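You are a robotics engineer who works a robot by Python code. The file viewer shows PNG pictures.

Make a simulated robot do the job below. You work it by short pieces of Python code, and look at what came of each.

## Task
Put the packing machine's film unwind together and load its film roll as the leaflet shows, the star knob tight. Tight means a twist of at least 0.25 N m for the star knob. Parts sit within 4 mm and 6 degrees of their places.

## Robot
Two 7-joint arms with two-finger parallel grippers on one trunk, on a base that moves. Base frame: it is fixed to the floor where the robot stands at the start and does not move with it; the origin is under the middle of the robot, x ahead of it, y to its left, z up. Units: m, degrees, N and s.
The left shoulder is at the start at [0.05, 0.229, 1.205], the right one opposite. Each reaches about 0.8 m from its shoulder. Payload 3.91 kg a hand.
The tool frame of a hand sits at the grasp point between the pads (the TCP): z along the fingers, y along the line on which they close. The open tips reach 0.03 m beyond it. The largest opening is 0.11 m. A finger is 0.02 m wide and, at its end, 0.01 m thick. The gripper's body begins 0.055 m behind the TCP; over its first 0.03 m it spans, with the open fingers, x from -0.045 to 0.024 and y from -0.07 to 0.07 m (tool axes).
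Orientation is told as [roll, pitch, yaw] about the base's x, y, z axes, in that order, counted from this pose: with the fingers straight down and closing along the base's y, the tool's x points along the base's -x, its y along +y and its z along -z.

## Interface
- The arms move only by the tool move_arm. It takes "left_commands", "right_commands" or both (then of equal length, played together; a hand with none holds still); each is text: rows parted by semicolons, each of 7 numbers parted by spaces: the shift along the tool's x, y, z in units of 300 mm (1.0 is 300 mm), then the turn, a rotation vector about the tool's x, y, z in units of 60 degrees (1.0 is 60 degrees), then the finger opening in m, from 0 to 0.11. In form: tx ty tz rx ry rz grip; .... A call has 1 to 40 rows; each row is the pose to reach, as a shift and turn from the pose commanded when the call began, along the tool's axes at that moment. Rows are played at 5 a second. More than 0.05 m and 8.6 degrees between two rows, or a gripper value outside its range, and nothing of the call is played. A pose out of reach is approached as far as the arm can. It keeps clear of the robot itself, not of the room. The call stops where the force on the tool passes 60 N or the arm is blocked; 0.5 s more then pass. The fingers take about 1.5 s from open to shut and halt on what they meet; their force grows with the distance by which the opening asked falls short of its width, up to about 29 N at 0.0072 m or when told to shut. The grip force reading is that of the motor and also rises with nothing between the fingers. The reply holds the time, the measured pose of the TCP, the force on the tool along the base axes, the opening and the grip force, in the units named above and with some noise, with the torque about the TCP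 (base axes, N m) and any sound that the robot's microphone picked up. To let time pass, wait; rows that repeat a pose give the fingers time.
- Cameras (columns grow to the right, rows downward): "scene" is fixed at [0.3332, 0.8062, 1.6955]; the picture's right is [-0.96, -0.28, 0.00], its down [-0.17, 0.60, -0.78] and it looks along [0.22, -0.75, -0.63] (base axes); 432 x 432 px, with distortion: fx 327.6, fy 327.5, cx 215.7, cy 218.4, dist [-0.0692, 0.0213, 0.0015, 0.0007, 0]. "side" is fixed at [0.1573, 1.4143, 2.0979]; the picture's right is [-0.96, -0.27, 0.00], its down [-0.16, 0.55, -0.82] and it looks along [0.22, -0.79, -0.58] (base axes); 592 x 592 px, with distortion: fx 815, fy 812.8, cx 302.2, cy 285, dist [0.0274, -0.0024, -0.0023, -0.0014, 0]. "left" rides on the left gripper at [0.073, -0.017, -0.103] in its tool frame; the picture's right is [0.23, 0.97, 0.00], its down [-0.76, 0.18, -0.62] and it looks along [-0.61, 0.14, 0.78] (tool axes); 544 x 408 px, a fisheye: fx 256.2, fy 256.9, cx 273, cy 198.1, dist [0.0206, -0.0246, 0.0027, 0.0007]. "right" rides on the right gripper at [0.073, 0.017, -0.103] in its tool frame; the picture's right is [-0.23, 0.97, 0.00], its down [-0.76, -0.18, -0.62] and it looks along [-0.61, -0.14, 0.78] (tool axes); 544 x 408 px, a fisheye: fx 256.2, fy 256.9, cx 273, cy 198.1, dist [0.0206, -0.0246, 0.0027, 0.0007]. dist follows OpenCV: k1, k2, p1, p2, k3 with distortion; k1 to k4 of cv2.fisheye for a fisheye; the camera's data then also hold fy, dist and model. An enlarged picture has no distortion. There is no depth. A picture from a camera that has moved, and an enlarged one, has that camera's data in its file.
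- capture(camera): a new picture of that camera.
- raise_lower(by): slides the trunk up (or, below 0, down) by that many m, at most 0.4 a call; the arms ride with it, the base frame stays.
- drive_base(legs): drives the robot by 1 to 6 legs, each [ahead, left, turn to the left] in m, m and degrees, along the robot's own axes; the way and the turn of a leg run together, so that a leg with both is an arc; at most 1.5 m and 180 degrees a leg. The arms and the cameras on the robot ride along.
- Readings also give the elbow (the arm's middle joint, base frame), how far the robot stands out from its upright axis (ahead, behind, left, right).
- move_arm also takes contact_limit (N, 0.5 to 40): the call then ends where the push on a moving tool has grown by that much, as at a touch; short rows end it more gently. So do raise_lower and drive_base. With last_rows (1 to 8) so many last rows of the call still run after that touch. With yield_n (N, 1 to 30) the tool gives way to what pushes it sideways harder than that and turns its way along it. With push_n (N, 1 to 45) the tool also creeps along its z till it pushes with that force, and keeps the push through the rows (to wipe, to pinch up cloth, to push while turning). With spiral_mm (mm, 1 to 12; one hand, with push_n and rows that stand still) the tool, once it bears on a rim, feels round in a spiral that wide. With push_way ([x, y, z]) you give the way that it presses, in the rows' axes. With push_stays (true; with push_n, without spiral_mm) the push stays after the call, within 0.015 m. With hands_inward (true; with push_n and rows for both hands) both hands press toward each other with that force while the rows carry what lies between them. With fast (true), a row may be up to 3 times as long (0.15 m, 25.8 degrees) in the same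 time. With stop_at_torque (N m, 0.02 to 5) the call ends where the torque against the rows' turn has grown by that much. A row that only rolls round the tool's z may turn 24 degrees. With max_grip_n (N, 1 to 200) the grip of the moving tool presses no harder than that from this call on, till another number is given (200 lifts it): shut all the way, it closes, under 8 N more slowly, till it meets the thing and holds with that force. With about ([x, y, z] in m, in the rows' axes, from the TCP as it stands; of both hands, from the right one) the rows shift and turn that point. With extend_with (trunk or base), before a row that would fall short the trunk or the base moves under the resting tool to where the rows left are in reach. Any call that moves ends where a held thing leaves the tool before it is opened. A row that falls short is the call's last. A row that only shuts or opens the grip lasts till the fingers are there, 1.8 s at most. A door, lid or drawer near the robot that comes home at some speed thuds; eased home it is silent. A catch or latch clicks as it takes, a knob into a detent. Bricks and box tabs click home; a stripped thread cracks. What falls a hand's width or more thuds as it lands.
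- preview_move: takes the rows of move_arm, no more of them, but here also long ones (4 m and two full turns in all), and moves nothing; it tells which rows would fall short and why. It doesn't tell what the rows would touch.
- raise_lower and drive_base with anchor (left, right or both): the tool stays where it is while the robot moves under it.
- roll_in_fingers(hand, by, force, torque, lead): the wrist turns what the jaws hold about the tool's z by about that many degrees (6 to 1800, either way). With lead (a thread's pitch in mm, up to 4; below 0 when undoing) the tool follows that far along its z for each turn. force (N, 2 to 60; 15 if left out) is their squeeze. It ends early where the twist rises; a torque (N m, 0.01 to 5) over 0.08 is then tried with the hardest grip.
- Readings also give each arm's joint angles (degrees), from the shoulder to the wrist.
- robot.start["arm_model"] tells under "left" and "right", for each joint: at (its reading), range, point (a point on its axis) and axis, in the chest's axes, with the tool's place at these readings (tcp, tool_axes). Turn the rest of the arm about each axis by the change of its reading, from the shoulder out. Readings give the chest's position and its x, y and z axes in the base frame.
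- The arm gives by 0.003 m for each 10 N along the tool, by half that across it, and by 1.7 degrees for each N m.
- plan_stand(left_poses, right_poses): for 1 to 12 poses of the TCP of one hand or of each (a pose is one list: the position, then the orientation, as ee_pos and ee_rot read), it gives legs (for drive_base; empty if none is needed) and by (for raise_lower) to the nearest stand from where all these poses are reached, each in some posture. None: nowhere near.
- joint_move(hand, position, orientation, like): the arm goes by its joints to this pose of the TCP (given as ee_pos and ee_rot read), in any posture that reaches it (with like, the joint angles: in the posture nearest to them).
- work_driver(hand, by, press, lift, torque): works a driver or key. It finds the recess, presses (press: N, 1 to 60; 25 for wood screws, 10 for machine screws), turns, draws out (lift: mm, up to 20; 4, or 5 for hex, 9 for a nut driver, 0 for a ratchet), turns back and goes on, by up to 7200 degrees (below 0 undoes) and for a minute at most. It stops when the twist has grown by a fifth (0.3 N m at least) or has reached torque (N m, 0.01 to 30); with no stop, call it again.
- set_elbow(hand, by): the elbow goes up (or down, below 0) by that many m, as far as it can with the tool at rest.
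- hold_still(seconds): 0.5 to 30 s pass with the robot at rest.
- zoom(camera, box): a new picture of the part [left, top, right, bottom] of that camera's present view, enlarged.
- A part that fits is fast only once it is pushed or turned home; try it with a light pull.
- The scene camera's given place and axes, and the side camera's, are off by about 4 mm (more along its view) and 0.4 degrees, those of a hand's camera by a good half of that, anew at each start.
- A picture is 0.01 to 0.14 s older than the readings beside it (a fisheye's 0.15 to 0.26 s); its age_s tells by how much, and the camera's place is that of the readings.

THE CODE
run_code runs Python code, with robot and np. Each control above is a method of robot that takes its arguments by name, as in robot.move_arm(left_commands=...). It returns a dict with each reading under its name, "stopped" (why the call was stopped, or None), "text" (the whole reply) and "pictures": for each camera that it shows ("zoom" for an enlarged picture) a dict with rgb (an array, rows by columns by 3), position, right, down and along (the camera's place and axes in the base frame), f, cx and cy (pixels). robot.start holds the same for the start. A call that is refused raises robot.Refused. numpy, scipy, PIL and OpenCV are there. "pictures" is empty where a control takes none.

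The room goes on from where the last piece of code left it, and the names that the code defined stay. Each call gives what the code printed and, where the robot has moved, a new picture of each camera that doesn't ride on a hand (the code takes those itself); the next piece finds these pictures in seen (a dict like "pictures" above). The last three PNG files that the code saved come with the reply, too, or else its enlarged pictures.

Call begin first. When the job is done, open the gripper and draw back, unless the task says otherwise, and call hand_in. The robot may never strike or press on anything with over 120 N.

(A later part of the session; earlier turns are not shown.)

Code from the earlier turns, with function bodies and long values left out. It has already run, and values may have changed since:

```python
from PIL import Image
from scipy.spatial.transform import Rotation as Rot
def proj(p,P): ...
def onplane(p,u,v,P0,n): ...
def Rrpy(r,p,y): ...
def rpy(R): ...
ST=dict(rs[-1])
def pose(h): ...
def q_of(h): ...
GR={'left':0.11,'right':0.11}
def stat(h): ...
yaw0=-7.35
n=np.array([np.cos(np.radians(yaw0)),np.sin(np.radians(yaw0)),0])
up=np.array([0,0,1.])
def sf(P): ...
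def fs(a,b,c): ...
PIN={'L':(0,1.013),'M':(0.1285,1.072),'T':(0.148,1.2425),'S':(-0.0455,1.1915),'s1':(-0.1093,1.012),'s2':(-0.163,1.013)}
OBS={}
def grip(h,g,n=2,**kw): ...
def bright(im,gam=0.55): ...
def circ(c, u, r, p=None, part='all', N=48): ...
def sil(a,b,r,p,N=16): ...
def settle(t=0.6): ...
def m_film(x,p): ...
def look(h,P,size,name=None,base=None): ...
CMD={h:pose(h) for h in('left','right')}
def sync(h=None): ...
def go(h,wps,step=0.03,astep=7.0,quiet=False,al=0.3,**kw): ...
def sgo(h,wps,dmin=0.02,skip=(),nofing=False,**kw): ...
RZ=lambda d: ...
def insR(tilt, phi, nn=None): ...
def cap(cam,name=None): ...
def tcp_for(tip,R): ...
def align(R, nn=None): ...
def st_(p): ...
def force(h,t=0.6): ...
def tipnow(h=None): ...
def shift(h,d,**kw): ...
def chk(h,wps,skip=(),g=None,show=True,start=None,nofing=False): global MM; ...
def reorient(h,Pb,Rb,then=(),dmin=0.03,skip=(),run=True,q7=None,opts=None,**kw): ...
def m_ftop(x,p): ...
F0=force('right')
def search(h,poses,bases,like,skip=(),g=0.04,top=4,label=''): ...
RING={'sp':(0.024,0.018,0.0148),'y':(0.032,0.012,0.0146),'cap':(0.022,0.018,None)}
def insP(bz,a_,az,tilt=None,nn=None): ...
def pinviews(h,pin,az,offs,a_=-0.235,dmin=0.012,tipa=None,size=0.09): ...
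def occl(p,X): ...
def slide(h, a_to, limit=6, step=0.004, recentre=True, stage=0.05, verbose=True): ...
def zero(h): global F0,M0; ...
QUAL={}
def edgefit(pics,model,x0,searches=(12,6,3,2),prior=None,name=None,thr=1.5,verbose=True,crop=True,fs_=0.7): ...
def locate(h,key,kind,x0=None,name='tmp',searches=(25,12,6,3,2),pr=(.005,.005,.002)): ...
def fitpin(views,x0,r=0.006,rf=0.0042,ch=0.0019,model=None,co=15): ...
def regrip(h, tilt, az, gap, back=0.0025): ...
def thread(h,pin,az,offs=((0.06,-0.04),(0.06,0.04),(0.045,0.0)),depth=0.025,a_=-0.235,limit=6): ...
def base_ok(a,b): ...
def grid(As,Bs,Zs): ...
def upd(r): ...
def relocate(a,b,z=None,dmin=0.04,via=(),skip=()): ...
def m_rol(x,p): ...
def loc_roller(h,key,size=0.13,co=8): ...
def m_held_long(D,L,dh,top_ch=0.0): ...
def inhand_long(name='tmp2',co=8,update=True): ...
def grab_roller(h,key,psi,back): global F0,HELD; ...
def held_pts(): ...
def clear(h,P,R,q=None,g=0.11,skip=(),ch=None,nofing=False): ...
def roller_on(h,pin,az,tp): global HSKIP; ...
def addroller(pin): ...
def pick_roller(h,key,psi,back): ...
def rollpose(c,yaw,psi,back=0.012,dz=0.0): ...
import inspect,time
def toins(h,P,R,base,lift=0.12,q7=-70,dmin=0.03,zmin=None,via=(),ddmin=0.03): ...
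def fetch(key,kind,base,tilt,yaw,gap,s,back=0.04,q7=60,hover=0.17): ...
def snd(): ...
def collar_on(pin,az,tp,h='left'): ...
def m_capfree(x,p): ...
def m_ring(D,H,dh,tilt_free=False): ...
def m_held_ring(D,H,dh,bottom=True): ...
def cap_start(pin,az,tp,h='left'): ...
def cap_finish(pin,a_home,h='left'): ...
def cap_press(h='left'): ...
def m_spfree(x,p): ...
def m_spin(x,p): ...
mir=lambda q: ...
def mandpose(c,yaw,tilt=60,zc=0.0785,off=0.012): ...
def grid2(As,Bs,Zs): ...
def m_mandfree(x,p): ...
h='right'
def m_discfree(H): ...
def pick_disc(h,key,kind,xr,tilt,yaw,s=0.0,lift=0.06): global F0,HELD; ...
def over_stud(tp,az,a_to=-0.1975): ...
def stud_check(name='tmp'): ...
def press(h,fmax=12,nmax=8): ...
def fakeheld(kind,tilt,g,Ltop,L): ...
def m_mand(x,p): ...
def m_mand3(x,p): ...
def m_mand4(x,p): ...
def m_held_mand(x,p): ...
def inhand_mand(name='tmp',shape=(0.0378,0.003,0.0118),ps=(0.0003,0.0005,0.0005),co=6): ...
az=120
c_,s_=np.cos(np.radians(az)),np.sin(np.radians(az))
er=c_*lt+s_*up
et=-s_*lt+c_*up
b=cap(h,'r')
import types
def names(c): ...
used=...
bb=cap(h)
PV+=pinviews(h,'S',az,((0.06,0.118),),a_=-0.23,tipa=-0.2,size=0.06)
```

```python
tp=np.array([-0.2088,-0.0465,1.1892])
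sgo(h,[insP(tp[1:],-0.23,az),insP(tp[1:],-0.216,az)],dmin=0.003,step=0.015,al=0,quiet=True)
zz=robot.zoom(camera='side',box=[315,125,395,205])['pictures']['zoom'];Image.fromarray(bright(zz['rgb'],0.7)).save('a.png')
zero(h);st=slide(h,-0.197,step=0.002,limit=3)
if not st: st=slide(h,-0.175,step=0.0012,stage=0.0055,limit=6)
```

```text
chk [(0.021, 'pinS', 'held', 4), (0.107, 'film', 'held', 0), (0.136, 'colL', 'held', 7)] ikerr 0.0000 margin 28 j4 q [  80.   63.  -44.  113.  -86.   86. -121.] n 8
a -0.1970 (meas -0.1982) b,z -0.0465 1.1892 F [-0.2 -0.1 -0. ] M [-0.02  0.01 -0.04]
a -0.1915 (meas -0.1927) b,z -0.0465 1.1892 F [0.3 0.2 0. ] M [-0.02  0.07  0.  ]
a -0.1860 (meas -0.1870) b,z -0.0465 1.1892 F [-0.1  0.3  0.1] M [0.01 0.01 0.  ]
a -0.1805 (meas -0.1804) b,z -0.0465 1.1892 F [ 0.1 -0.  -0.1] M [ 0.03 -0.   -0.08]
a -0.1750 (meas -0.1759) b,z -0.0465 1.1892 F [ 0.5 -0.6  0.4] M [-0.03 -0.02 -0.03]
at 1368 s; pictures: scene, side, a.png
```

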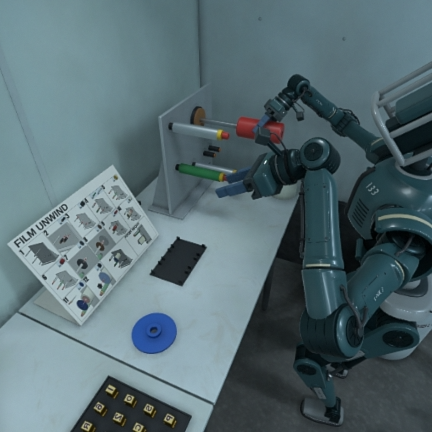

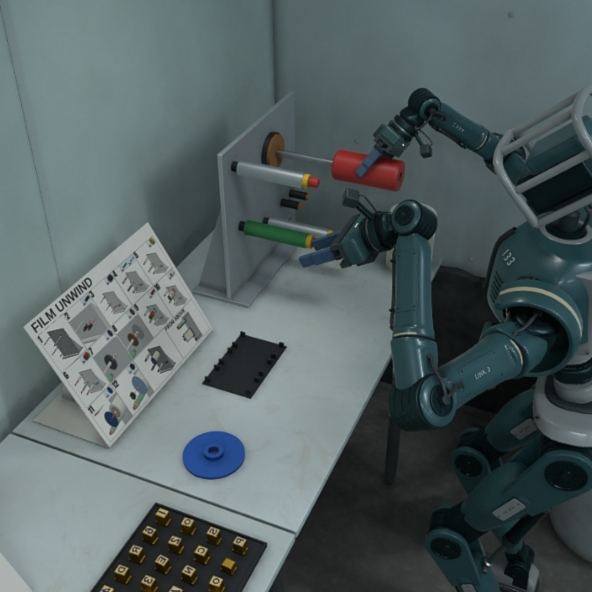

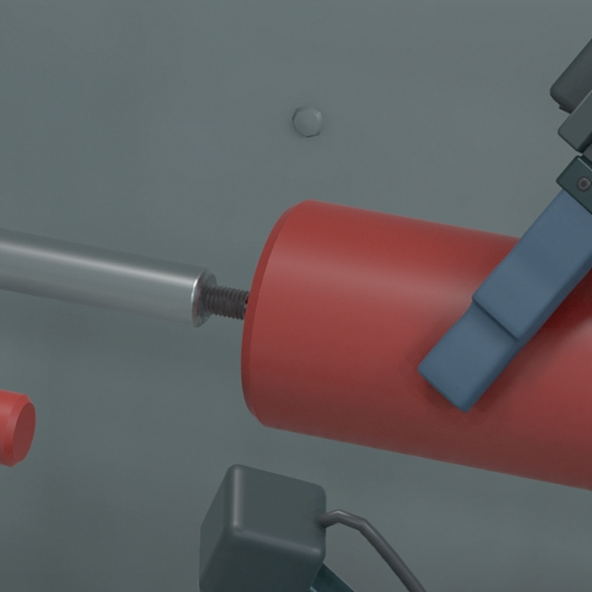

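```python
Pc,Rc=CMD[h];chk(h,(Pc+0.16*n,Rc),skip=('pinS','discs','plate'),g=0.075)
st=slide(h,-0.035,step=0.004,stage=0.02,limit=7)
if not st: st=slide(h,-0.008,step=0.002,stage=0.014,limit=7)
stat(h)
```

```text
chk [(0.097, 'film', 'fore', 6), (0.13, 'rolL', 'held', 0), (0.132, 'colL', 'held', 0)] ikerr 0.0000 margin 23 j7 q [  92.   34.  -54.   58.  -96.   82. -149.] n 8
a -0.1550 (meas -0.1560) b,z -0.0465 1.1892 F [ 0.3 -0.9  0.2] M [ 0.01 -0.02 -0.07]
a -0.1350 (meas -0.1361) b,z -0.0465 1.1892 F [-0.  -2.1  1.5] M [ 0.    0.03 -0.04]
a -0.1150 (meas -0.1156) b,z -0.0468 1.1894 F [ 0.   0.4 -0.1] M [-0.   -0.03  0.03]
a -0.0950 (meas -0.0955) b,z -0.0468 1.1894 F [-0.  -0.5 -1.2] M [0.   0.01 0.02]
a -0.0750 (meas -0.0760) b,z -0.0469 1.1892 F [ 0.4 -0.2 -0.3] M [0.03 0.03 0.01]
a -0.0550 (meas -0.0557) b,z -0.0469 1.1892 F [-0.   0.1 -0.1] M [ 0.    0.04 -0.02]
a -0.0350 (meas -0.0367) b,z -0.0469 1.1892 F [-0.2  0.4 -0. ] M [0.01 0.03 0.01]
a -0.0210 (meas -0.0214) b,z -0.0469 1.1892 F [ 0.1  0.5 -0.1] M [0.   0.01 0.  ]
STOPPED: stopped in row 6 (right hand): the force on the tool changed by as much as was asked; the commanded pose now lies on the row's line, as far along as the tool go
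a -0.0151 (meas -0.0152) b,z -0.0469 1.1892 F [-3.  -0.8 -0.1] M [-0.01  0.    0.06]
right pos [0.6404, -0.34, 1.1979] rot [33.7, -25.5, -23.5] F [-3.7, -1.6, -4.4] M [-0.03, 0.02, 0.06] gap 0.0746 gf 28.7 q [91.9, 34.4, -54.2, 58.0, -96.2, 82.4, -149.0] elb [0.2776, -0.4463, 1.1875] chz 1.1694
at 1388 s; pictures: scene, side
```

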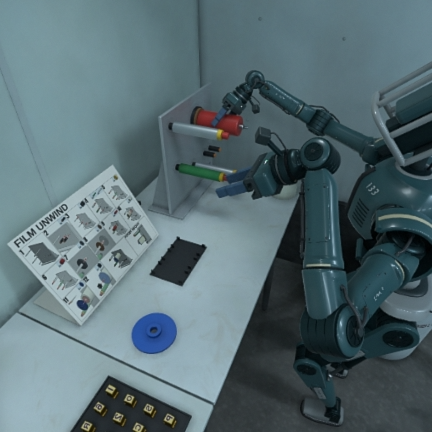

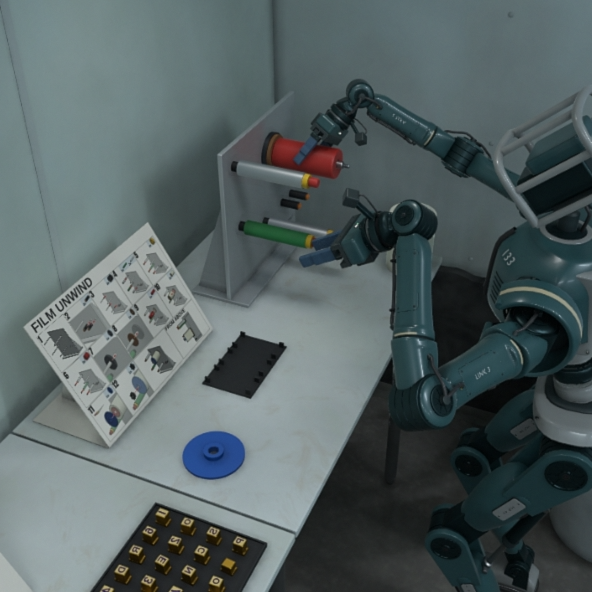

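```python
a0=tipnow(h)[1][0];press(h,9,4)
shift(h,(a0-0.0003-tipnow(h)[1][0])*n,step=0.002)
bb=cap(h,'r')
grip(h,0.081,2);grip(h,0.105,2);HELD={}
OBS['mandS']=('cyl',fs(-0.177,*PIN['S']),fs(-0.015,*PIN['S']),0.038)
Pc,Rc=CMD[h]
sgo(h,[(Pc-0.07*Rc[:,2],Rc),(Pc-0.07*Rc[:,2]-0.16*n,Rc)],dmin=0.004,step=0.015)
zz=robot.zoom(camera='side',box=[250,100,360,210])['pictures']['zoom'];Image.fromarray(bright(zz['rgb'],0.7)).save('b.png')
```

```text
cmd -0.0141 meas -0.0152 [-4.5 -0.2 -0.4]
cmd -0.0131 meas -0.0152 [-7.3 -0.9 -0.8]
cmd -0.0121 meas -0.0152 [-14.   -0.9  -3.1]
chk [(0.014, 'mandS', 'finger', 0), (0.042, 'pinS', 'finger', 0), (0.072, 'discs', 'finger', 0)] ikerr 0.0000 margin 23 j6 q [  90.   62.  -45.  103.  -82.   92. -126.] n 12
right pos [0.4404, -0.345, 1.2513] rot [33.7, -25.6, -23.6] F [-0.1, 0.1, -0.4] M [0.02, 0.0, 0.0] gap 0.1056 gf 0.0 q [89.3, 61.9, -44.3, 103.5, -81.8, 92.5, -125.7] elb [0.1599, -0.5374, 1.1809] chz 1.1688
at 1399 s; pictures: scene, side, r.png, b.png
```

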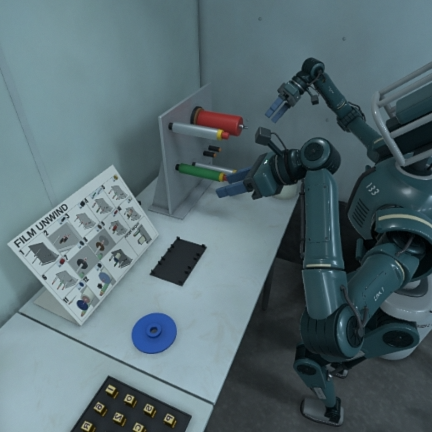

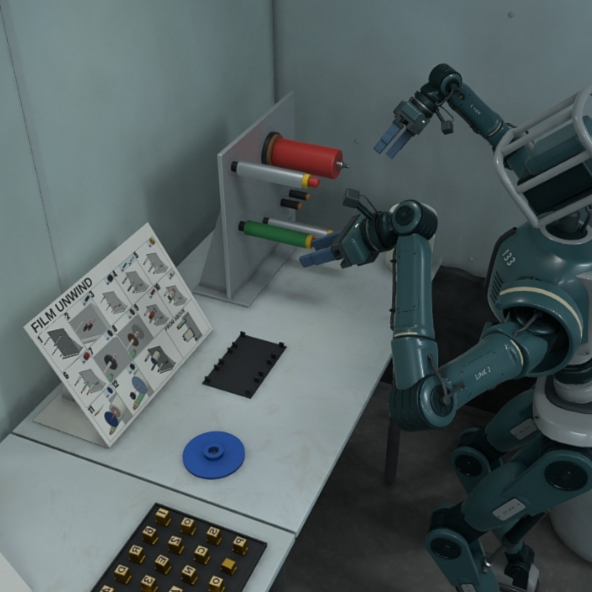

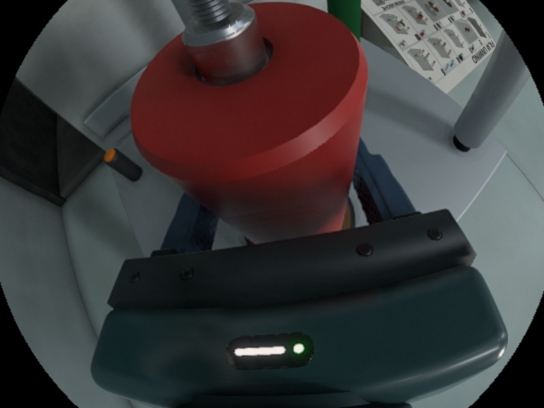

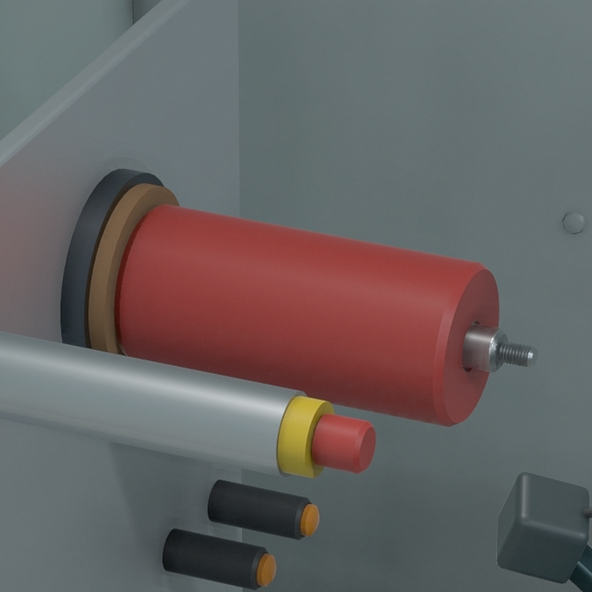

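```python
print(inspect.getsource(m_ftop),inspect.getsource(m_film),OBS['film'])
FC=np.array([0.3803,-0.4001]);FTOP=1.039
def filmpick(c,side,depth=0.03,ang=0):
    # side=+1: camera on the right, -1: camera on the left; ang turns the gripped wall round the roll
    R=Rrpy(0,0,yaw0+90*side+ang);d=RZ(ang)@n
    return np.array([c[0],c[1],FTOP-depth])+0.049*d,R
def filmheld(side,depth=0.03):
    P,R=filmpick(FC,side,depth);top=R.T@(np.array([*FC,FTOP])-P)
    return {'h':'right','kind':'film','ax':np.array([0,0,1.]),'top':top,'tip':top+[0,0,0.159],'L':0.159}
RING['film']=(0.1205,0.159,0.0766)
def filmins(side,a_,bz=None,roll=0):
    R=insR(0,(180 if side>0 else 0)+roll);R=align(R);return tcp_for(fs(a_,*(PIN['S'] if bz is None else bz)),R),R
for side in [1,-1]:
    P,R=filmpick(FC,side)
    for like in [[85,50,-70,100,-100,60,-40*side+(-90 if side>0 else 0)],[85,50,-70,100,-100,60,120],[85,50,-70,100,-100,60,-40]]:
        search(h,[(P+[0,0,0.1],R),(P,R),(P+[0,0,0.12],R)],grid([-0.92,-0.85,-0.78],[0.22],[1.12,1.2,1.27]),like,skip=('film',),g=0.05,top=2,label='pick side %d'%side)
```

```text
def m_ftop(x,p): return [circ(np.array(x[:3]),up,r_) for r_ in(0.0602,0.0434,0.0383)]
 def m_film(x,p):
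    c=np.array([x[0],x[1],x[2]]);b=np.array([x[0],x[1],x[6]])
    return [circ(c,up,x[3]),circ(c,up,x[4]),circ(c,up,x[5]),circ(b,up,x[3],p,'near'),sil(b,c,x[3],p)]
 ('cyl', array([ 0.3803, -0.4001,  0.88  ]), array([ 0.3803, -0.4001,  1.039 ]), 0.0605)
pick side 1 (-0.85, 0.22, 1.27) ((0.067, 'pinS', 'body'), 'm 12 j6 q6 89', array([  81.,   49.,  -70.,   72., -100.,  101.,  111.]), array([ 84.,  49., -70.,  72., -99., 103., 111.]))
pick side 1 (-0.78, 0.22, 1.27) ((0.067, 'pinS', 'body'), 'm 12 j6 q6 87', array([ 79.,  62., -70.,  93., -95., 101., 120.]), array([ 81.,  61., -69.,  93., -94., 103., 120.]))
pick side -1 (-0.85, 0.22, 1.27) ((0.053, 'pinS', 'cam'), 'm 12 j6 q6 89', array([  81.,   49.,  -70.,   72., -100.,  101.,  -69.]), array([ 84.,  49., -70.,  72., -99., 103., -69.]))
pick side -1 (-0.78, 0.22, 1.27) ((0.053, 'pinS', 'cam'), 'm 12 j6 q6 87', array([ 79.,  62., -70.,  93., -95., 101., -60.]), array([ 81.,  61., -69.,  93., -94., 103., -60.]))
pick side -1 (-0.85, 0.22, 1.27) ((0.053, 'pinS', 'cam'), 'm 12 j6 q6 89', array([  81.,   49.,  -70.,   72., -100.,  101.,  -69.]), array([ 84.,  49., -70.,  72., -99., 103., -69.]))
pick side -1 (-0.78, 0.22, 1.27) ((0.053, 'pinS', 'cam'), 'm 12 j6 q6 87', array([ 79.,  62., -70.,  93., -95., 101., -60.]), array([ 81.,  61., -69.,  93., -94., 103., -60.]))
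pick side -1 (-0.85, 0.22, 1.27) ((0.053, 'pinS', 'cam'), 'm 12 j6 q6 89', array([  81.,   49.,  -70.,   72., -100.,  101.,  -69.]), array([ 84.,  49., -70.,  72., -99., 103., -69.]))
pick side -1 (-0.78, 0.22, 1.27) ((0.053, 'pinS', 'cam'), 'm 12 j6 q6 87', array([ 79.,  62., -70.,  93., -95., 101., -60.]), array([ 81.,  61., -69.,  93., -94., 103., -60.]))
at 1399 s; pictures: none, as the robot has not moved
```

```python
for side in [1,-1]:
    HELD=filmheld(side)
    ps=[filmins(side,-0.23),filmins(side,-0.08)];print(side,HELD['top'],sf(ps[0][0]),sf(ps[1][0]))
    for like in [[85,50,-60,100,-100,30,100],[85,50,-60,100,-100,30,-100],[85,50,-60,100,-100,30,0],[60,40,-30,100,0,-30,0],[60,40,-30,100,0,-30,90],[60,40,-30,100,0,-30,-90]]:
        search(h,ps,grid([-0.95,-0.88],[0.24],[1.05,1.15,1.25]),like,skip=('film','pinS','mandS'),g=0.03,top=1,label='ins side %d'%side)
HELD={}
```

```text
1 [-0.     0.049 -0.03 ] [-0.359  -0.046   1.2383] [-0.209  -0.046   1.2383]
ins side 1 (-0.95, 0.24, 1.05) ((0.064, 'discs', 'held'), 'm 17 j5 q6 40', array([  95.,   56.,  -60.,  105., -145.,   60.,  142.]), array([  98.,   35.,  -65.,   64., -145.,   40.,  130.]))
ins side 1 (-0.95, 0.24, 1.15) ((0.064, 'discs', 'held'), 'm 30 j4 q6 37', array([ 79.,  62., -60., 114.,  20., -55., -26.]), array([ 85.,  40., -65.,  74.,  20., -37., -36.]))
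ins side 1 (-0.95, 0.24, 1.05) ((0.064, 'discs', 'held'), 'm 39 j4 q6 47', array([ 75.,  43., -30., 105.,  28., -69., -55.]), array([ 86.,  27., -37.,  64.,  26., -47., -67.]))
ins side 1 (-0.95, 0.24, 1.05) ((0.064, 'discs', 'held'), 'm 39 j4 q6 47', array([ 75.,  43., -30., 105.,  28., -69., -55.]), array([ 86.,  27., -37.,  64.,  26., -47., -67.]))
ins side 1 (-0.95, 0.24, 1.05) ((0.064, 'discs', 'held'), 'm 39 j4 q6 47', array([ 75.,  43., -30., 105.,  28., -69., -55.]), array([ 86.,  27., -37.,  64.,  26., -47., -67.]))
-1 [-0.    -0.049 -0.03 ] [-0.359  -0.046   1.2383] [-0.209  -0.046   1.2383]
ins side -1 (-0.95, 0.24, 1.05) ((0.064, 'discs', 'held'), 'm 17 j5 q6 40', array([  95.,   56.,  -60.,  105., -145.,   60.,  -38.]), array([  98.,   35.,  -65.,   64., -145.,   40.,  -50.]))
ins side -1 (-0.95, 0.24, 1.05) ((0.064, 'discs', 'held'), 'm 17 j5 q6 40', array([  95.,   56.,  -60.,  105., -145.,   60.,  -38.]), array([  98.,   35.,  -65.,   64., -145.,   40.,  -50.]))
ins side -1 (-0.95, 0.24, 1.05) ((0.064, 'discs', 'held'), 'm 17 j5 q6 40', array([  95.,   56.,  -60.,  105., -145.,   60.,  -38.]), array([  98.,   35.,  -65.,   64., -145.,   40.,  -50.]))
ins side -1 (-0.95, 0.24, 1.05) ((0.064, 'discs', 'held'), 'm 39 j4 q6 47', array([ 75.,  43., -30., 105.,  28., -69., 125.]), array([ 86.,  27., -37.,  64.,  26., -47., 113.]))
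ins side -1 (-0.95, 0.24, 1.05) ((0.064, 'discs', 'held'), 'm 39 j4 q6 47', array([ 75.,  43., -30., 105.,  28., -69., 125.]), array([ 86.,  27., -37.,  64.,  26., -47., 113.]))
ins side -1 (-0.95, 0.24, 1.05) ((0.064, 'discs', 'held'), 'm 9 j5 q6 47', array([  75.,   43.,  -30.,  105., -152.,   69.,  -55.]), array([  86.,   27.,  -37.,   64., -154.,   47.,  -67.]))
at 1399 s; pictures: none, as the robot has not moved
```

```python
side=-1;HELD=filmheld(side)
Pp,Rp=filmpick(FC,side)
def film_turn(Pa,Ra,Pb,Rb,N=6):
    # turn about the roll's middle, which goes on a straight line
    cm=HELD['top']+0.0795*HELD['ax'];Ca=Pa+Ra@cm;Cb=Pb+Rb@cm;rv=Rot.from_matrix(Rb@Ra.T).as_rotvec();out=[]
    for s in np.linspace(0,1,N+1)[1:]:
        Rs=Rot.from_rotvec(rv*s).as_matrix()@Ra;out.append((Ca+(Cb-Ca)*s-Rs@cm,Rs))
    return out
for roll in [0,15]:
  Pi,Ri=filmins(side,-0.25,(-0.14,1.16),roll)
  seq=[(Pp,Rp),(Pp+[0,0,0.06],Rp)]+film_turn(Pp+[0,0,0.06],Rp,Pi,Ri)+[filmins(side,-0.23,None,roll),filmins(side,-0.08,None,roll)]
  for q3 in [-70,-95]:
    search(h,seq,grid([-0.92,-0.88,-0.84],[0.22],[1.15,1.2,1.25]),[85,50,q3,80,-100,95,-69],skip=('film','pinS','mandS','table'),g=0.03,top=3,label='roll %d q3 %d'%(roll,q3))
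HELD={}
```

```text
at 1399 s; pictures: none, as the robot has not moved
```

```python
HELD=filmheld(side);print(grid([-0.92,-0.88,-0.84],[0.22],[1.15]),base_ok(-0.92,0.2),base_ok(-0.92,0.22))
for roll in [0,15,-15]:
  Pi,Ri=filmins(side,-0.25,(-0.14,1.16),roll)
  seq=[(Pp,Rp),(Pp+[0,0,0.06],Rp)]+film_turn(Pp+[0,0,0.06],Rp,Pi,Ri)
  for q3 in [-70,-95]:
    search(h,seq,grid2([-0.88,-0.84,-0.8],[0.22],[1.15,1.2,1.27]),[85,50,q3,80,-100,95,-69],skip=('film','pinS','mandS','table'),g=0.03,top=2,label='A roll %d q3 %d'%(roll,q3))
    search(h,[(Pi,Ri),filmins(side,-0.23,None,roll),filmins(side,-0.08,None,roll)],grid2([-0.95,-0.9,-0.85],[0.24],[1.05,1.12,1.2]),[95,56,q3,105,-135,60,-38],skip=('film','pinS','mandS','table'),g=0.03,top=2,label='   B')
HELD={}
```

```text
[(-0.88, 0.22, 1.15), (-0.84, 0.22, 1.15)] False True
A roll 0 q3 -70 (-0.84, 0.22, 1.15) ((0.105, 'capL', 'held'), 'm 5 j5 q6 42', array([ 83.,  51., -70.,  75., -98., 103., -67.]), array([  82.,   96.,  -69.,  136., -159.,   42.,  -13.]))
A roll 0 q3 -70 (-0.88, 0.22, 1.15) ((0.105, 'capL', 'held'), 'm 4 j5 q6 42', array([  85.,   43.,  -70.,   61., -101.,  103.,  -74.]), array([  71.,   89.,  -57.,  129., -160.,   42.,  -16.]))
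   B (-0.85, 0.24, 1.05) ((0.064, 'discs', 'held'), 'm 19 j4 q6 48', array([ 105.,   89.,  -70.,  125., -130.,   48.,  -39.]), array([ 104.,   52.,  -74.,   94., -145.,   51.,  -34.]))
   B (-0.95, 0.24, 1.05) ((0.064, 'discs', 'held'), 'm 18 j5 q6 37', array([  99.,   74.,  -70.,  106., -137.,   43.,  -40.]), array([ 102.,   37.,  -74.,   64., -143.,   37.,  -45.]))
A roll 0 q3 -95 (-0.84, 0.22, 1.15) ((0.105, 'capL', 'held'), 'm 7 j5 q6 43', array([ 99.,  52., -95.,  75., -85.,  93., -67.]), array([ 108.,   96.,  -93.,  136., -157.,   43.,  -17.]))
A roll 0 q3 -95 (-0.88, 0.22, 1.15) ((0.105, 'capL', 'held'), 'm 4 j5 q6 42', array([ 98.,  44., -95.,  61., -85.,  93., -73.]), array([  96.,   89.,  -83.,  129., -160.,   42.,  -15.]))
   B (-0.95, 0.24, 1.05) ((0.064, 'discs', 'held'), 'm 20 j5 q6 32', array([ 120.,   74.,  -95.,  106., -138.,   39.,  -33.]), array([ 114.,   37.,  -96.,   64., -139.,   32.,  -32.]))
   B (-0.9, 0.24, 1.05) ((0.064, 'discs', 'held'), 'm 20 j5 q6 39', array([ 124.,   82.,  -95.,  116., -135.,   44.,  -35.]), array([ 116.,   46.,  -96.,   80., -143.,   39.,  -26.]))
A roll 15 q3 -70 (-0.84, 0.22, 1.15) ((0.104, 'capL', 'held'), 'm 5 j5 q6 38', array([ 83.,  51., -70.,  75., -98., 103., -67.]), array([  82.,   98.,  -69.,  135., -159.,   38.,    2.]))
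A roll 15 q3 -70 (-0.88, 0.22, 1.15) ((0.104, 'capL', 'held'), 'm 4 j5 q6 39', array([  85.,   43.,  -70.,   61., -101.,  103.,  -74.]), array([  75.,   91.,  -62.,  128., -160.,   39.,   -0.]))
   B (-0.95, 0.24, 1.05) ((0.064, 'discs', 'held'), 'm 19 j5 q6 36', array([  98.,   75.,  -70.,  105., -136.,   42.,  -27.]), array([ 102.,   38.,  -74.,   64., -142.,   36.,  -31.]))
   B (-0.9, 0.24, 1.05) ((0.064, 'discs', 'held'), 'm 19 j5 q6 43', array([ 101.,   83.,  -70.,  115., -133.,   44.,  -25.]), array([ 102.,   46.,  -74.,   80., -144.,   43.,  -25.]))
A roll 15 q3 -95 (-0.84, 0.22, 1.15) ((0.104, 'capL', 'held'), 'm 8 j5 q6 40', array([ 99.,  52., -95.,  75., -85.,  93., -67.]), array([ 108.,   98.,  -93.,  135., -156.,   40.,   -4.]))
A roll 15 q3 -95 (-0.88, 0.22, 1.15) ((0.104, 'capL', 'held'), 'm 4 j5 q6 39', array([ 98.,  44., -95.,  61., -85.,  93., -73.]), array([ 102.,   91.,  -89.,  128., -160.,   39.,   -1.]))
   B (-0.95, 0.24, 1.05) ((0.064, 'discs', 'held'), 'm 21 j5 q6 30', array([ 120.,   76.,  -95.,  105., -136.,   38.,  -21.]), array([ 113.,   39.,  -96.,   64., -138.,   30.,  -18.]))
   B (-0.9, 0.24, 1.05) ((0.064, 'discs', 'held'), 'm 21 j5 q6 37', array([ 124.,   83.,  -95.,  115., -133.,   42.,  -23.]), array([ 116.,   47.,  -96.,   80., -142.,   37.,  -13.]))
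A roll -15 q3 -70 (-0.88, 0.22, 1.15) ((0.107, 'capL', 'held'), 'm 4 j5 q6 46', array([  85.,   43.,  -70.,   61., -101.,  103.,  -74.]), array([  52.,   86.,  -38.,  130., -160.,   46.,  -33.]))
A roll -15 q3 -70 (-0.88, 0.22, 1.2) ((0.107, 'capL', 'held'), 'm 4 j5 q6 47', array([  80.,   43.,  -70.,   62., -103.,   98.,  -74.]), array([  12.,   58.,    5.,  132., -160.,   50.,  -61.]))
   B (-0.95, 0.24, 1.05) ((0.064, 'discs', 'held'), 'm 17 j5 q6 39', array([  99.,   73.,  -70.,  108., -139.,   45.,  -53.]), array([ 102.,   36.,  -74.,   65., -145.,   39.,  -58.]))
   B (-0.9, 0.24, 1.05) ((0.064, 'discs', 'held'), 'm 17 j5 q6 46', array([ 101.,   80.,  -70.,  118., -137.,   48.,  -51.]), array([ 102.,   44.,  -74.,   81., -147.,   46.,  -52.]))
A roll -15 q3 -95 (-0.84, 0.22, 1.15) ((0.107, 'capL', 'held'), 'm 5 j5 q6 45', array([ 99.,  52., -95.,  75., -85.,  93., -67.]), array([ 106.,   94.,  -92.,  138., -159.,   45.,  -30.]))
A roll -15 q3 -95 (-0.88, 0.22, 1.15) ((0.107, 'capL', 'held'), 'm 4 j5 q6 45', array([ 98.,  44., -95.,  61., -85.,  93., -73.]), array([  64.,   87.,  -50.,  130., -160.,   45.,  -32.]))
   B (-0.95, 0.24, 1.05) ((0.064, 'discs', 'held'), 'm 19 j5 q6 33', array([ 120.,   73.,  -95.,  108., -140.,   41.,  -46.]), array([ 113.,   36.,  -96.,   65., -141.,   33.,  -45.]))
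   B (-0.9, 0.24, 1.05) ((0.064, 'discs', 'held'), 'm 19 j5 q6 40', array([ 124.,   81.,  -95.,  118., -137.,   45.,  -47.]), array([ 116.,   45.,  -96.,   81., -144.,   40.,  -39.]))
at 1399 s; pictures: none, as the robot has not moved
```

```python
HELD=filmheld(side)
for roll in [0,15]:
  Pi,Ri=filmins(side,-0.24,(-0.10,1.29),roll)
  seq=[(Pp,Rp),(Pp+[0,0,0.03],Rp)]+film_turn(Pp+[0,0,0.03],Rp,Pi,Ri)
  for q3 in [-70,-90]:
    search(h,seq,grid2([-0.88,-0.85],[0.22],[1.15,1.19]),[85,50,q3,80,-100,95,-69],skip=('film','table'),g=0.03,top=2,label='A roll %d q3 %d'%(roll,q3))
    search(h,[filmins(side,-0.24,(-0.10,1.19),roll),filmins(side,-0.23,None,roll),filmins(side,-0.08,None,roll)],grid2([-0.9,-0.88],[0.22],[1.0,1.05]),[95,56,q3,105,-135,60,-38],skip=('film','pinS','mandS','table'),g=0.03,top=2,label='   B')
HELD={};print(ST['trunk travel left (down, up)'],q_of(h))
```

```text
A roll 0 q3 -70 (-0.88, 0.22, 1.19) ((0.036, 'pinS', 'held'), 'm 13 j6 q6 59', array([  81.,   43.,  -70.,   62., -103.,   99.,  -74.]), array([  83.,   73.,  -50.,  124., -143.,   59.,  -34.]))
A roll 0 q3 -70 (-0.85, 0.22, 1.19) ((0.036, 'pinS', 'held'), 'm 13 j6 q6 60', array([  79.,   49.,  -70.,   73., -100.,   99.,  -69.]), array([  85.,   78.,  -50.,  129., -140.,   60.,  -32.]))
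   B (-0.88, 0.22, 1.0) ((0.064, 'discs', 'held'), 'm 24 j5 q6 50', array([ 115.,   68.,  -70.,  112., -130.,   62.,  -40.]), array([ 110.,   43.,  -76.,   80., -140.,   50.,  -40.]))
   B (-0.9, 0.22, 1.0) ((0.064, 'discs', 'held'), 'm 23 j5 q6 47', array([ 113.,   66.,  -70.,  109., -131.,   60.,  -40.]), array([ 109.,   40.,  -75.,   74., -140.,   47.,  -43.]))
A roll 0 q3 -90 (-0.88, 0.22, 1.19) ((0.036, 'pinS', 'held'), 'm 20 j4 q6 56', array([ 91.,  45., -90.,  62., -90.,  91., -73.]), array([ 104.,   76.,  -73.,  124., -143.,   56.,  -28.]))
A roll 0 q3 -90 (-0.88, 0.22, 1.15) ((0.036, 'pinS', 'held'), 'm 17 j6 q6 58', array([ 95.,  44., -90.,  61., -88.,  95., -73.]), array([ 110.,   73.,  -73.,  119., -136.,   58.,  -33.]))
   B (-0.9, 0.22, 1.0) ((0.064, 'discs', 'held'), 'm 27 j5 q6 41', array([ 129.,   67.,  -90.,  109., -129.,   55.,  -35.]), array([ 120.,   40.,  -93.,   74., -136.,   41.,  -34.]))
   B (-0.88, 0.22, 1.0) ((0.064, 'discs', 'held'), 'm 27 j5 q6 44', array([ 131.,   69.,  -90.,  112., -128.,   57.,  -35.]), array([ 121.,   43.,  -94.,   80., -136.,   44.,  -32.]))
A roll 15 q3 -70 (-0.88, 0.22, 1.19) ((0.036, 'pinS', 'held'), 'm 13 j6 q6 57', array([  81.,   43.,  -70.,   62., -103.,   99.,  -74.]), array([  80.,   75.,  -48.,  123., -142.,   57.,  -20.]))
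A roll 15 q3 -70 (-0.85, 0.22, 1.19) ((0.036, 'pinS', 'held'), 'm 13 j6 q6 58', array([  79.,   49.,  -70.,   73., -100.,   99.,  -69.]), array([  83.,   80.,  -49.,  129., -139.,   58.,  -18.]))
   B (-0.88, 0.22, 1.0) ((0.064, 'discs', 'held'), 'm 25 j5 q6 49', array([ 114.,   70.,  -70.,  112., -128.,   60.,  -26.]), array([ 110.,   44.,  -75.,   80., -139.,   49.,  -27.]))
   B (-0.9, 0.22, 1.0) ((0.064, 'discs', 'held'), 'm 24 j5 q6 46', array([ 113.,   67.,  -70.,  108., -130.,   59.,  -27.]), array([ 109.,   41.,  -75.,   74., -139.,   46.,  -29.]))
A roll 15 q3 -90 (-0.88, 0.22, 1.19) ((0.036, 'pinS', 'held'), 'm 21 j6 q6 53', array([ 91.,  45., -90.,  62., -90.,  91., -73.]), array([ 102.,   78.,  -72.,  123., -142.,   53.,  -14.]))
A roll 15 q3 -90 (-0.88, 0.22, 1.15) ((0.036, 'pinS', 'held'), 'm 17 j6 q6 56', array([ 95.,  44., -90.,  61., -88.,  95., -73.]), array([ 108.,   75.,  -71.,  119., -135.,   56.,  -20.]))
   B (-0.9, 0.22, 1.0) ((0.064, 'discs', 'held'), 'm 28 j5 q6 40', array([ 129.,   68.,  -90.,  108., -128.,   54.,  -22.]), array([ 120.,   42.,  -93.,   74., -135.,   40.,  -20.]))
   B (-0.88, 0.22, 1.0) ((0.064, 'discs', 'held'), 'm 28 j5 q6 43', array([ 131.,   71.,  -90.,  112., -127.,   55.,  -22.]), array([ 121.,   45.,  -93.,   80., -135.,   43.,  -18.]))
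[-0.39, 0.113] [  89.3   61.9  -44.3  103.5  -81.8   92.5 -125.7]
at 1399 s; pictures: none, as the robot has not moved
```

```python
relocate(-0.88,0.225,1.19)
upd(robot.set_elbow(hand=h,by=0.09));sync(h);stat(h)
GR[h]=0.05
reorient(h,Pp+[0,0,0.10],Rp,q7=-70)
settle();bb=cap(h,'r');z=look(h,np.array([*FC,FTOP]),0.15,base=bb)
xf=edgefit([z],m_ftop,[*FC,FTOP],searches=(12,6,3,2),prior=[.005,.005,.003],name='tmp');print(xf,QUAL)
```

```text
drive check (0.093, 'pinS', 'finger', 'right')
base [-0.8796  0.2252  1.1892] -7.48
right pos [0.3318, -0.2988, 1.2714] rot [33.8, -25.4, -24.9] F [0.0, 0.5, 0.2] M [0.02, 0.01, 0.05] gap 0.1056 gf 0.1 q [141.2, 66.9, -110.0, 102.9, -62.8, 71.0, -132.8] elb [-0.0246, -0.4866, 1.2907] chz 1.1887
0 with ok 0.04 0.0 [ 30.  61.   4.  43. 100.  26.  44.] [ 117.   38. -124.   56.  -64.   89.  -79.]
right pos [0.4291, -0.4061, 1.1102] rot [-0.1, -0.2, -97.2] F [0.4, 0.0, 0.4] M [0.0, -0.03, -0.02] gap 0.0502 gf 0.0 q [118.2, 37.9, -125.5, 56.0, -62.6, 89.0, -79.5] elb [0.1268, -0.4064, 1.297] chz 1.1881
fit n,medres [(120, 123, 0.1)]
[ 0.3806 -0.3988  1.0376] {'frac': np.float64(0.975609756097561), 'res': 0.09844598429282958}
at 1408 s; pictures: scene, side, r.png, tmp.png
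```

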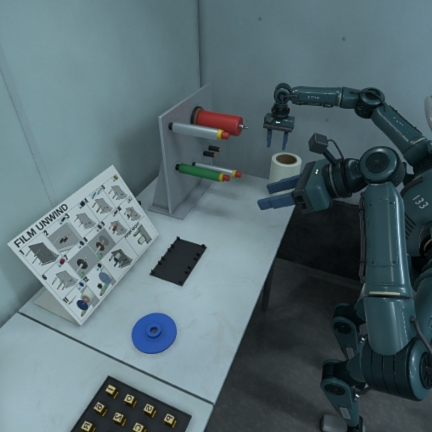

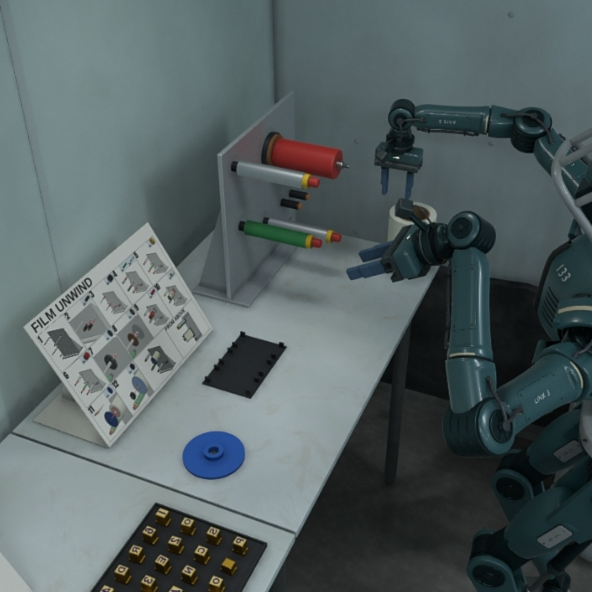

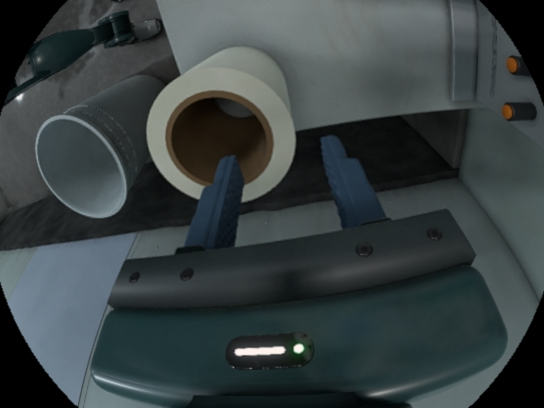

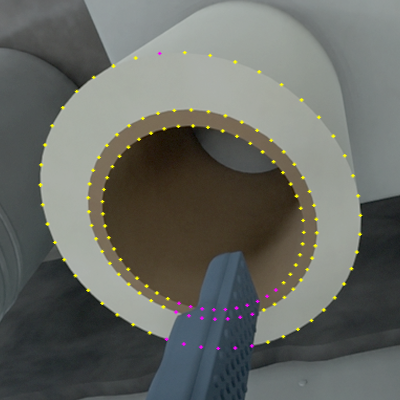

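```python
upd(robot.set_elbow(hand=h,by=-0.055));stat(h)
FC=xf[:2].copy();FTOP=1.0385
Pp,Rp=filmpick(FC,side)
sgo(h,(Pp+[0,0,0.068],Rp),dmin=0.003,step=0.015,al=0,quiet=True)
settle();z=look(h,np.array([*FC,FTOP]),0.15)
xf=edgefit([z],m_ftop,[*FC,FTOP],searches=(8,6,3,2),prior=[.005,.005,.003],name='tmp');print(xf,QUAL)
FC=xf[:2].copy();Pp,Rp=filmpick(FC,side)
go(h,(Pp+[0,0,0.066],Rp),al=0,quiet=True);zero(h)
go(h,(Pp,Rp),step=0.005,al=0,contact_limit=3)
bb=cap(h,'r')
```

```text
right pos [0.4292, -0.4057, 1.1097] rot [0.1, -0.1, -97.2] F [0.2, 0.8, -0.4] M [0.02, 0.0, 0.01] gap 0.0502 gf 0.1 q [104.0, 42.1, -94.8, 56.5, -84.1, 99.6, -75.9] elb [0.1373, -0.4227, 1.248] chz 1.1916
chk [(0.008, 'film', 'finger', 1), (0.053, 'pinS', 'cam', 1), (0.067, 'mandS', 'body', 1)] ikerr 0.0000 margin 17 j6 q [101.  44. -95.  59. -84.  96. -74.] n 2
fit n,medres [(115, 121, 0.1)]
[ 0.3805 -0.3996  1.0381] {'frac': np.float64(0.9504132231404959), 'res': 0.10370184785122755}
right pos [0.43, -0.408, 1.0098] rot [0.0, -0.2, -97.6] F [0.1, -0.2, 0.3] M [0.0, 0.0, 0.02] gap 0.0502 gf 0.1 q [94.0, 44.5, -96.0, 61.0, -86.2, 88.7, -73.7] elb [0.1286, -0.4324, 1.2059] chz 1.1915
at 1417 s; pictures: scene, side, tmp.png, r.png
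```

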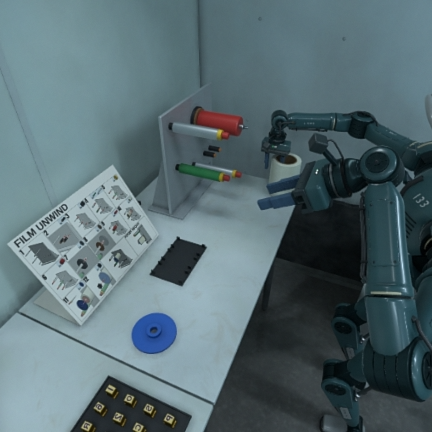

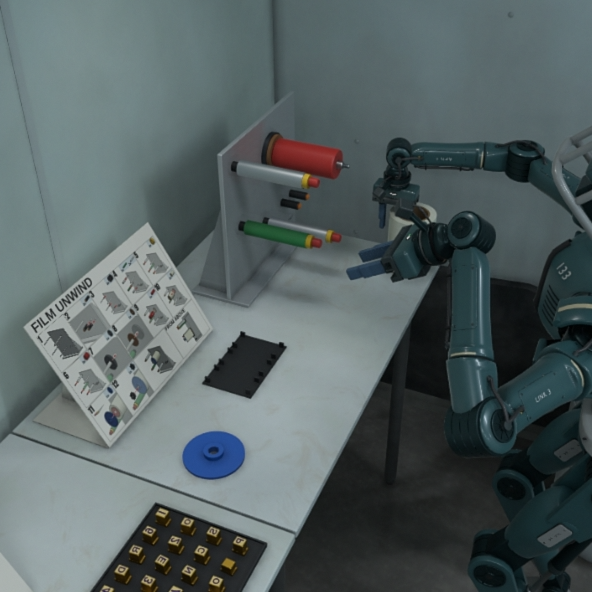

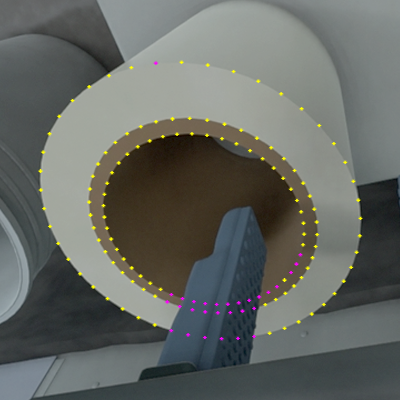

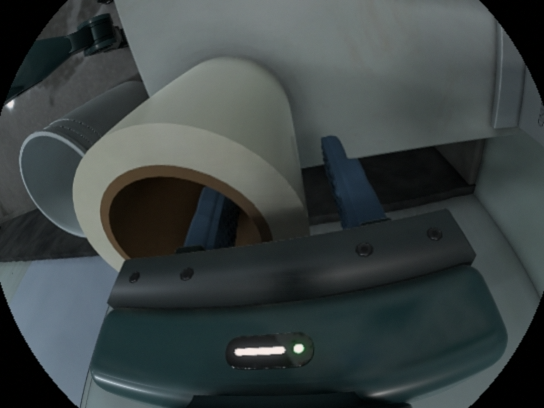

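```python
zero(h);grip(h,0.034,2);grip(h,0.027,2);grip(h,0.0,4);print((force(h)-F0).round(1));stat(h)
Pc,Rc=CMD[h];HELD={'h':h,'kind':'film','ax':Rc.T@(-up),'top':Rc.T@(np.array([*FC,FTOP])-Pc),'L':0.1585};HELD['tip']=HELD['top']+HELD['L']*HELD['ax'];OBS.pop('film');print(HELD)
def film_axis(x):
    u=np.array([x[3],x[4],1.]);return u/np.linalg.norm(u)
def m_held_film(x,p):
    P,R=p['tcp'],p['R'];u=R@film_axis(x);a=P+R@x[:3];L=0.1585
    return [sil(a+0.008*u,a+(L-0.008)*u,0.0602,p,24),circ(a+L*u,u,0.0602,p,'near',N=60)]+[circ(a,u,r__,N=60) for r__ in (0.0602,0.0434,0.0383)]
def inhand_film(name='tmp',co=8,x0=None):
    settle();b=cap(h);x0=[*HELD['top'],*(HELD['ax'][:2]/HELD['ax'][2])] if x0 is None else x0
    x=edgefit([b],m_held_film,x0,searches=(co,4,3,2),prior=[.003,.003,.003,.04,.04],name=name,thr=1.0)
    u=film_axis(x);tip=x[:3]+0.1585*u
    print('top',x[:3],'tip',tip,'lean deg',np.degrees(x[3:5]).round(2),QUAL);return x
xf0=inhand_film('tmp')
shift(h,[0,0,0.02],step=0.004);settle();print((force(h)-F0).round(1),np.array(ST[h+'_moment'])-M0);stat(h)
xf1=inhand_film('tmp2')
```

```text
[0.1 1.1 0.3]
right pos [0.4301, -0.4078, 1.0099] rot [0.0, -0.2, -97.6] F [0.8, 1.4, -0.4] M [-0.26, -0.12, -0.09] gap 0.0226 gf 28.6 q [94.0, 44.5, -96.0, 60.9, -86.1, 88.7, -73.7] elb [0.1286, -0.4324, 1.2059] chz 1.1915
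{'h': 'right', 'kind': 'film', 'ax': array([-0., -0.,  1.]), 'top': array([-0.   , -0.049, -0.03 ]), 'L': 0.1585, 'tip': array([-0.    , -0.049 ,  0.1285])}
fit n,medres [(170, 170, 0.22)]
top [-0.0002 -0.0492 -0.0291] tip [ 0.0004 -0.05    0.1294] lean deg [ 0.21 -0.27] {'frac': np.float64(1.0), 'res': 0.22262813445511992}
[-0.2  0.  -9.6] [-0.0725 -0.43   -0.0475]
right pos [0.429, -0.4068, 1.0294] rot [-0.1, 0.0, -97.5] F [-1.2, -0.3, -8.7] M [-0.06, -0.43, -0.04] gap 0.0226 gf 29.1 q [95.8, 44.5, -95.3, 60.9, -85.8, 90.9, -73.7] elb [0.1306, -0.4336, 1.2114] chz 1.1912
fit n,medres [(171, 171, 0.09)]
top [-0.     -0.049  -0.0294] tip [ 0.001  -0.049   0.1291] lean deg [ 0.36 -0.01] {'frac': np.float64(1.0), 'res': 0.09063060383314306}
at 1428 s; pictures: scene, side, tmp.png, tmp2.png
```

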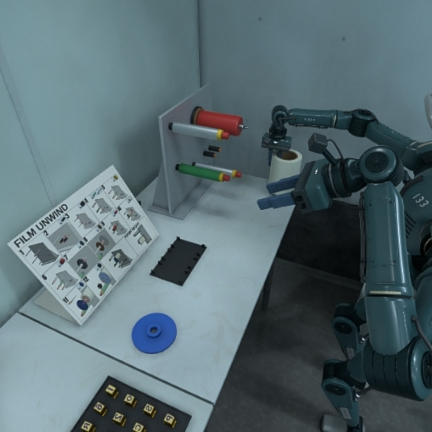

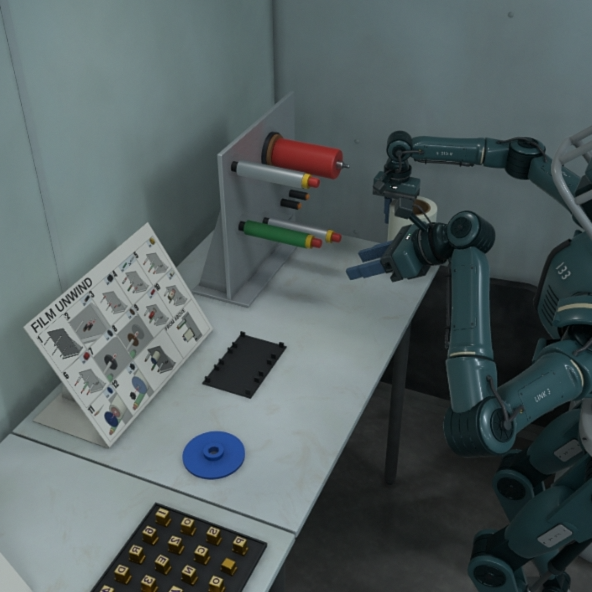

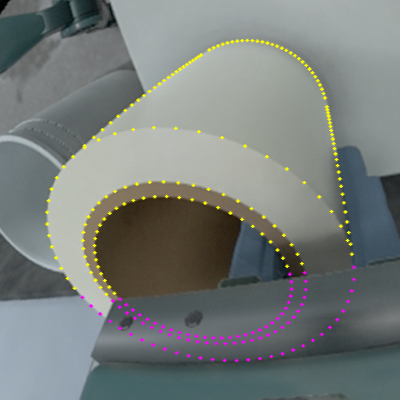

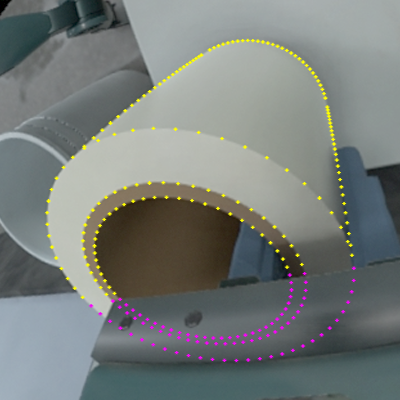

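```python
HELD['top']=xf1[:3].copy();HELD['tip']=HELD['top']+HELD['L']*HELD['ax']
Pi,Ri=filmins(side,-0.245,(-0.11,1.29),0)
Pc,Rc=CMD[h];wp=[(Pc+[0,0,0.02],Rc)]+film_turn(Pc+[0,0,0.02],Rc,Pi,Ri)
d,e,q=chk(h,wp,g=0.023);print(MM)
assert d>0.015 and e<0.001
go(h,wp[:4],step=0.015,astep=3.5,al=0);xf2=inhand_film('tmp')
```

```text
chk [(0.039, 'table', 'held', 0), (0.041, 'pinS', 'held', 14), (0.063, 'mandS', 'held', 13)] ikerr 0.0000 margin 20 j4 q [ 110.   79.  -80.  124. -141.   52.  -28.] n 19
[58.0037 67.328  33.0759 20.0082 22.8415 21.9082 98.0504]
right pos [0.3961, -0.3859, 1.2149] rot [44.7, 0.0, -97.5] F [-0.1, -0.5, -9.7] M [-0.02, 0.03, -0.01] gap 0.0226 gf 29.4 q [109.1, 67.6, -83.8, 103.3, -103.7, 75.4, -53.1] elb [0.0171, -0.4921, 1.2366] chz 1.1912
fit n,medres [(169, 171, 0.11)]
top [-0.     -0.049  -0.0294] tip [ 0.001  -0.0489  0.1291] lean deg [0.37 0.02] {'frac': np.float64(0.9883040935672515), 'res': 0.10871289438010417}
at 1432 s; pictures: scene, side, tmp.png
```

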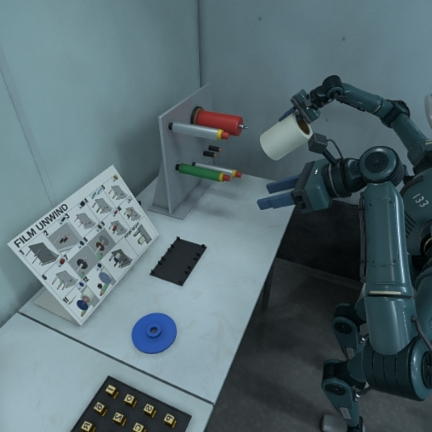

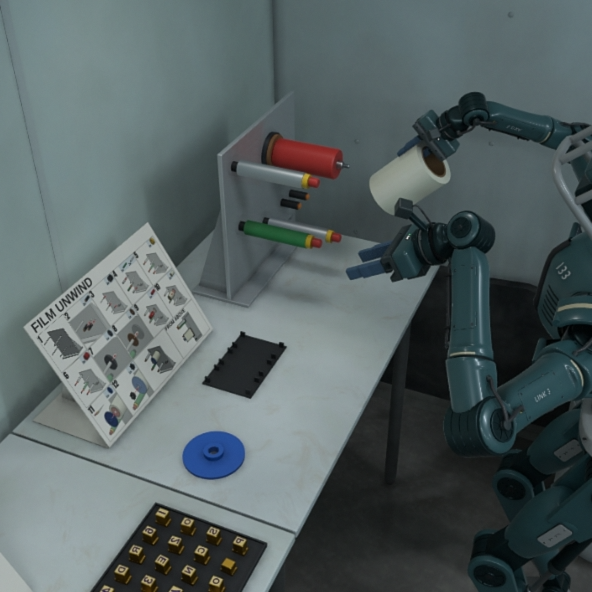

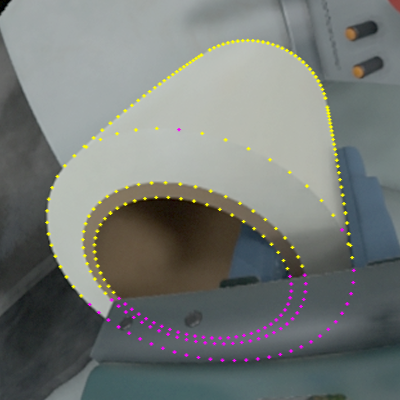

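```python
go(h,wp[4:],step=0.015,astep=3.5,al=0);xf3=inhand_film('tmp')
```

```text
right pos [0.3631, -0.3657, 1.3404] rot [89.8, -0.1, -97.5] F [-0.2, 0.0, -9.5] M [0.08, 0.45, -0.02] gap 0.0226 gf 28.8 q [106.2, 79.2, -75.6, 123.6, -140.8, 53.0, -29.3] elb [-0.0396, -0.507, 1.214] chz 1.1912
fit n,medres [(171, 171, 0.13)]
top [-0.     -0.0491 -0.0292] tip [ 0.0011 -0.0491  0.1293] lean deg [0.41 0.01] {'frac': np.float64(1.0), 'res': 0.12753821999433332}
at 1437 s; pictures: scene, side, tmp.png
```

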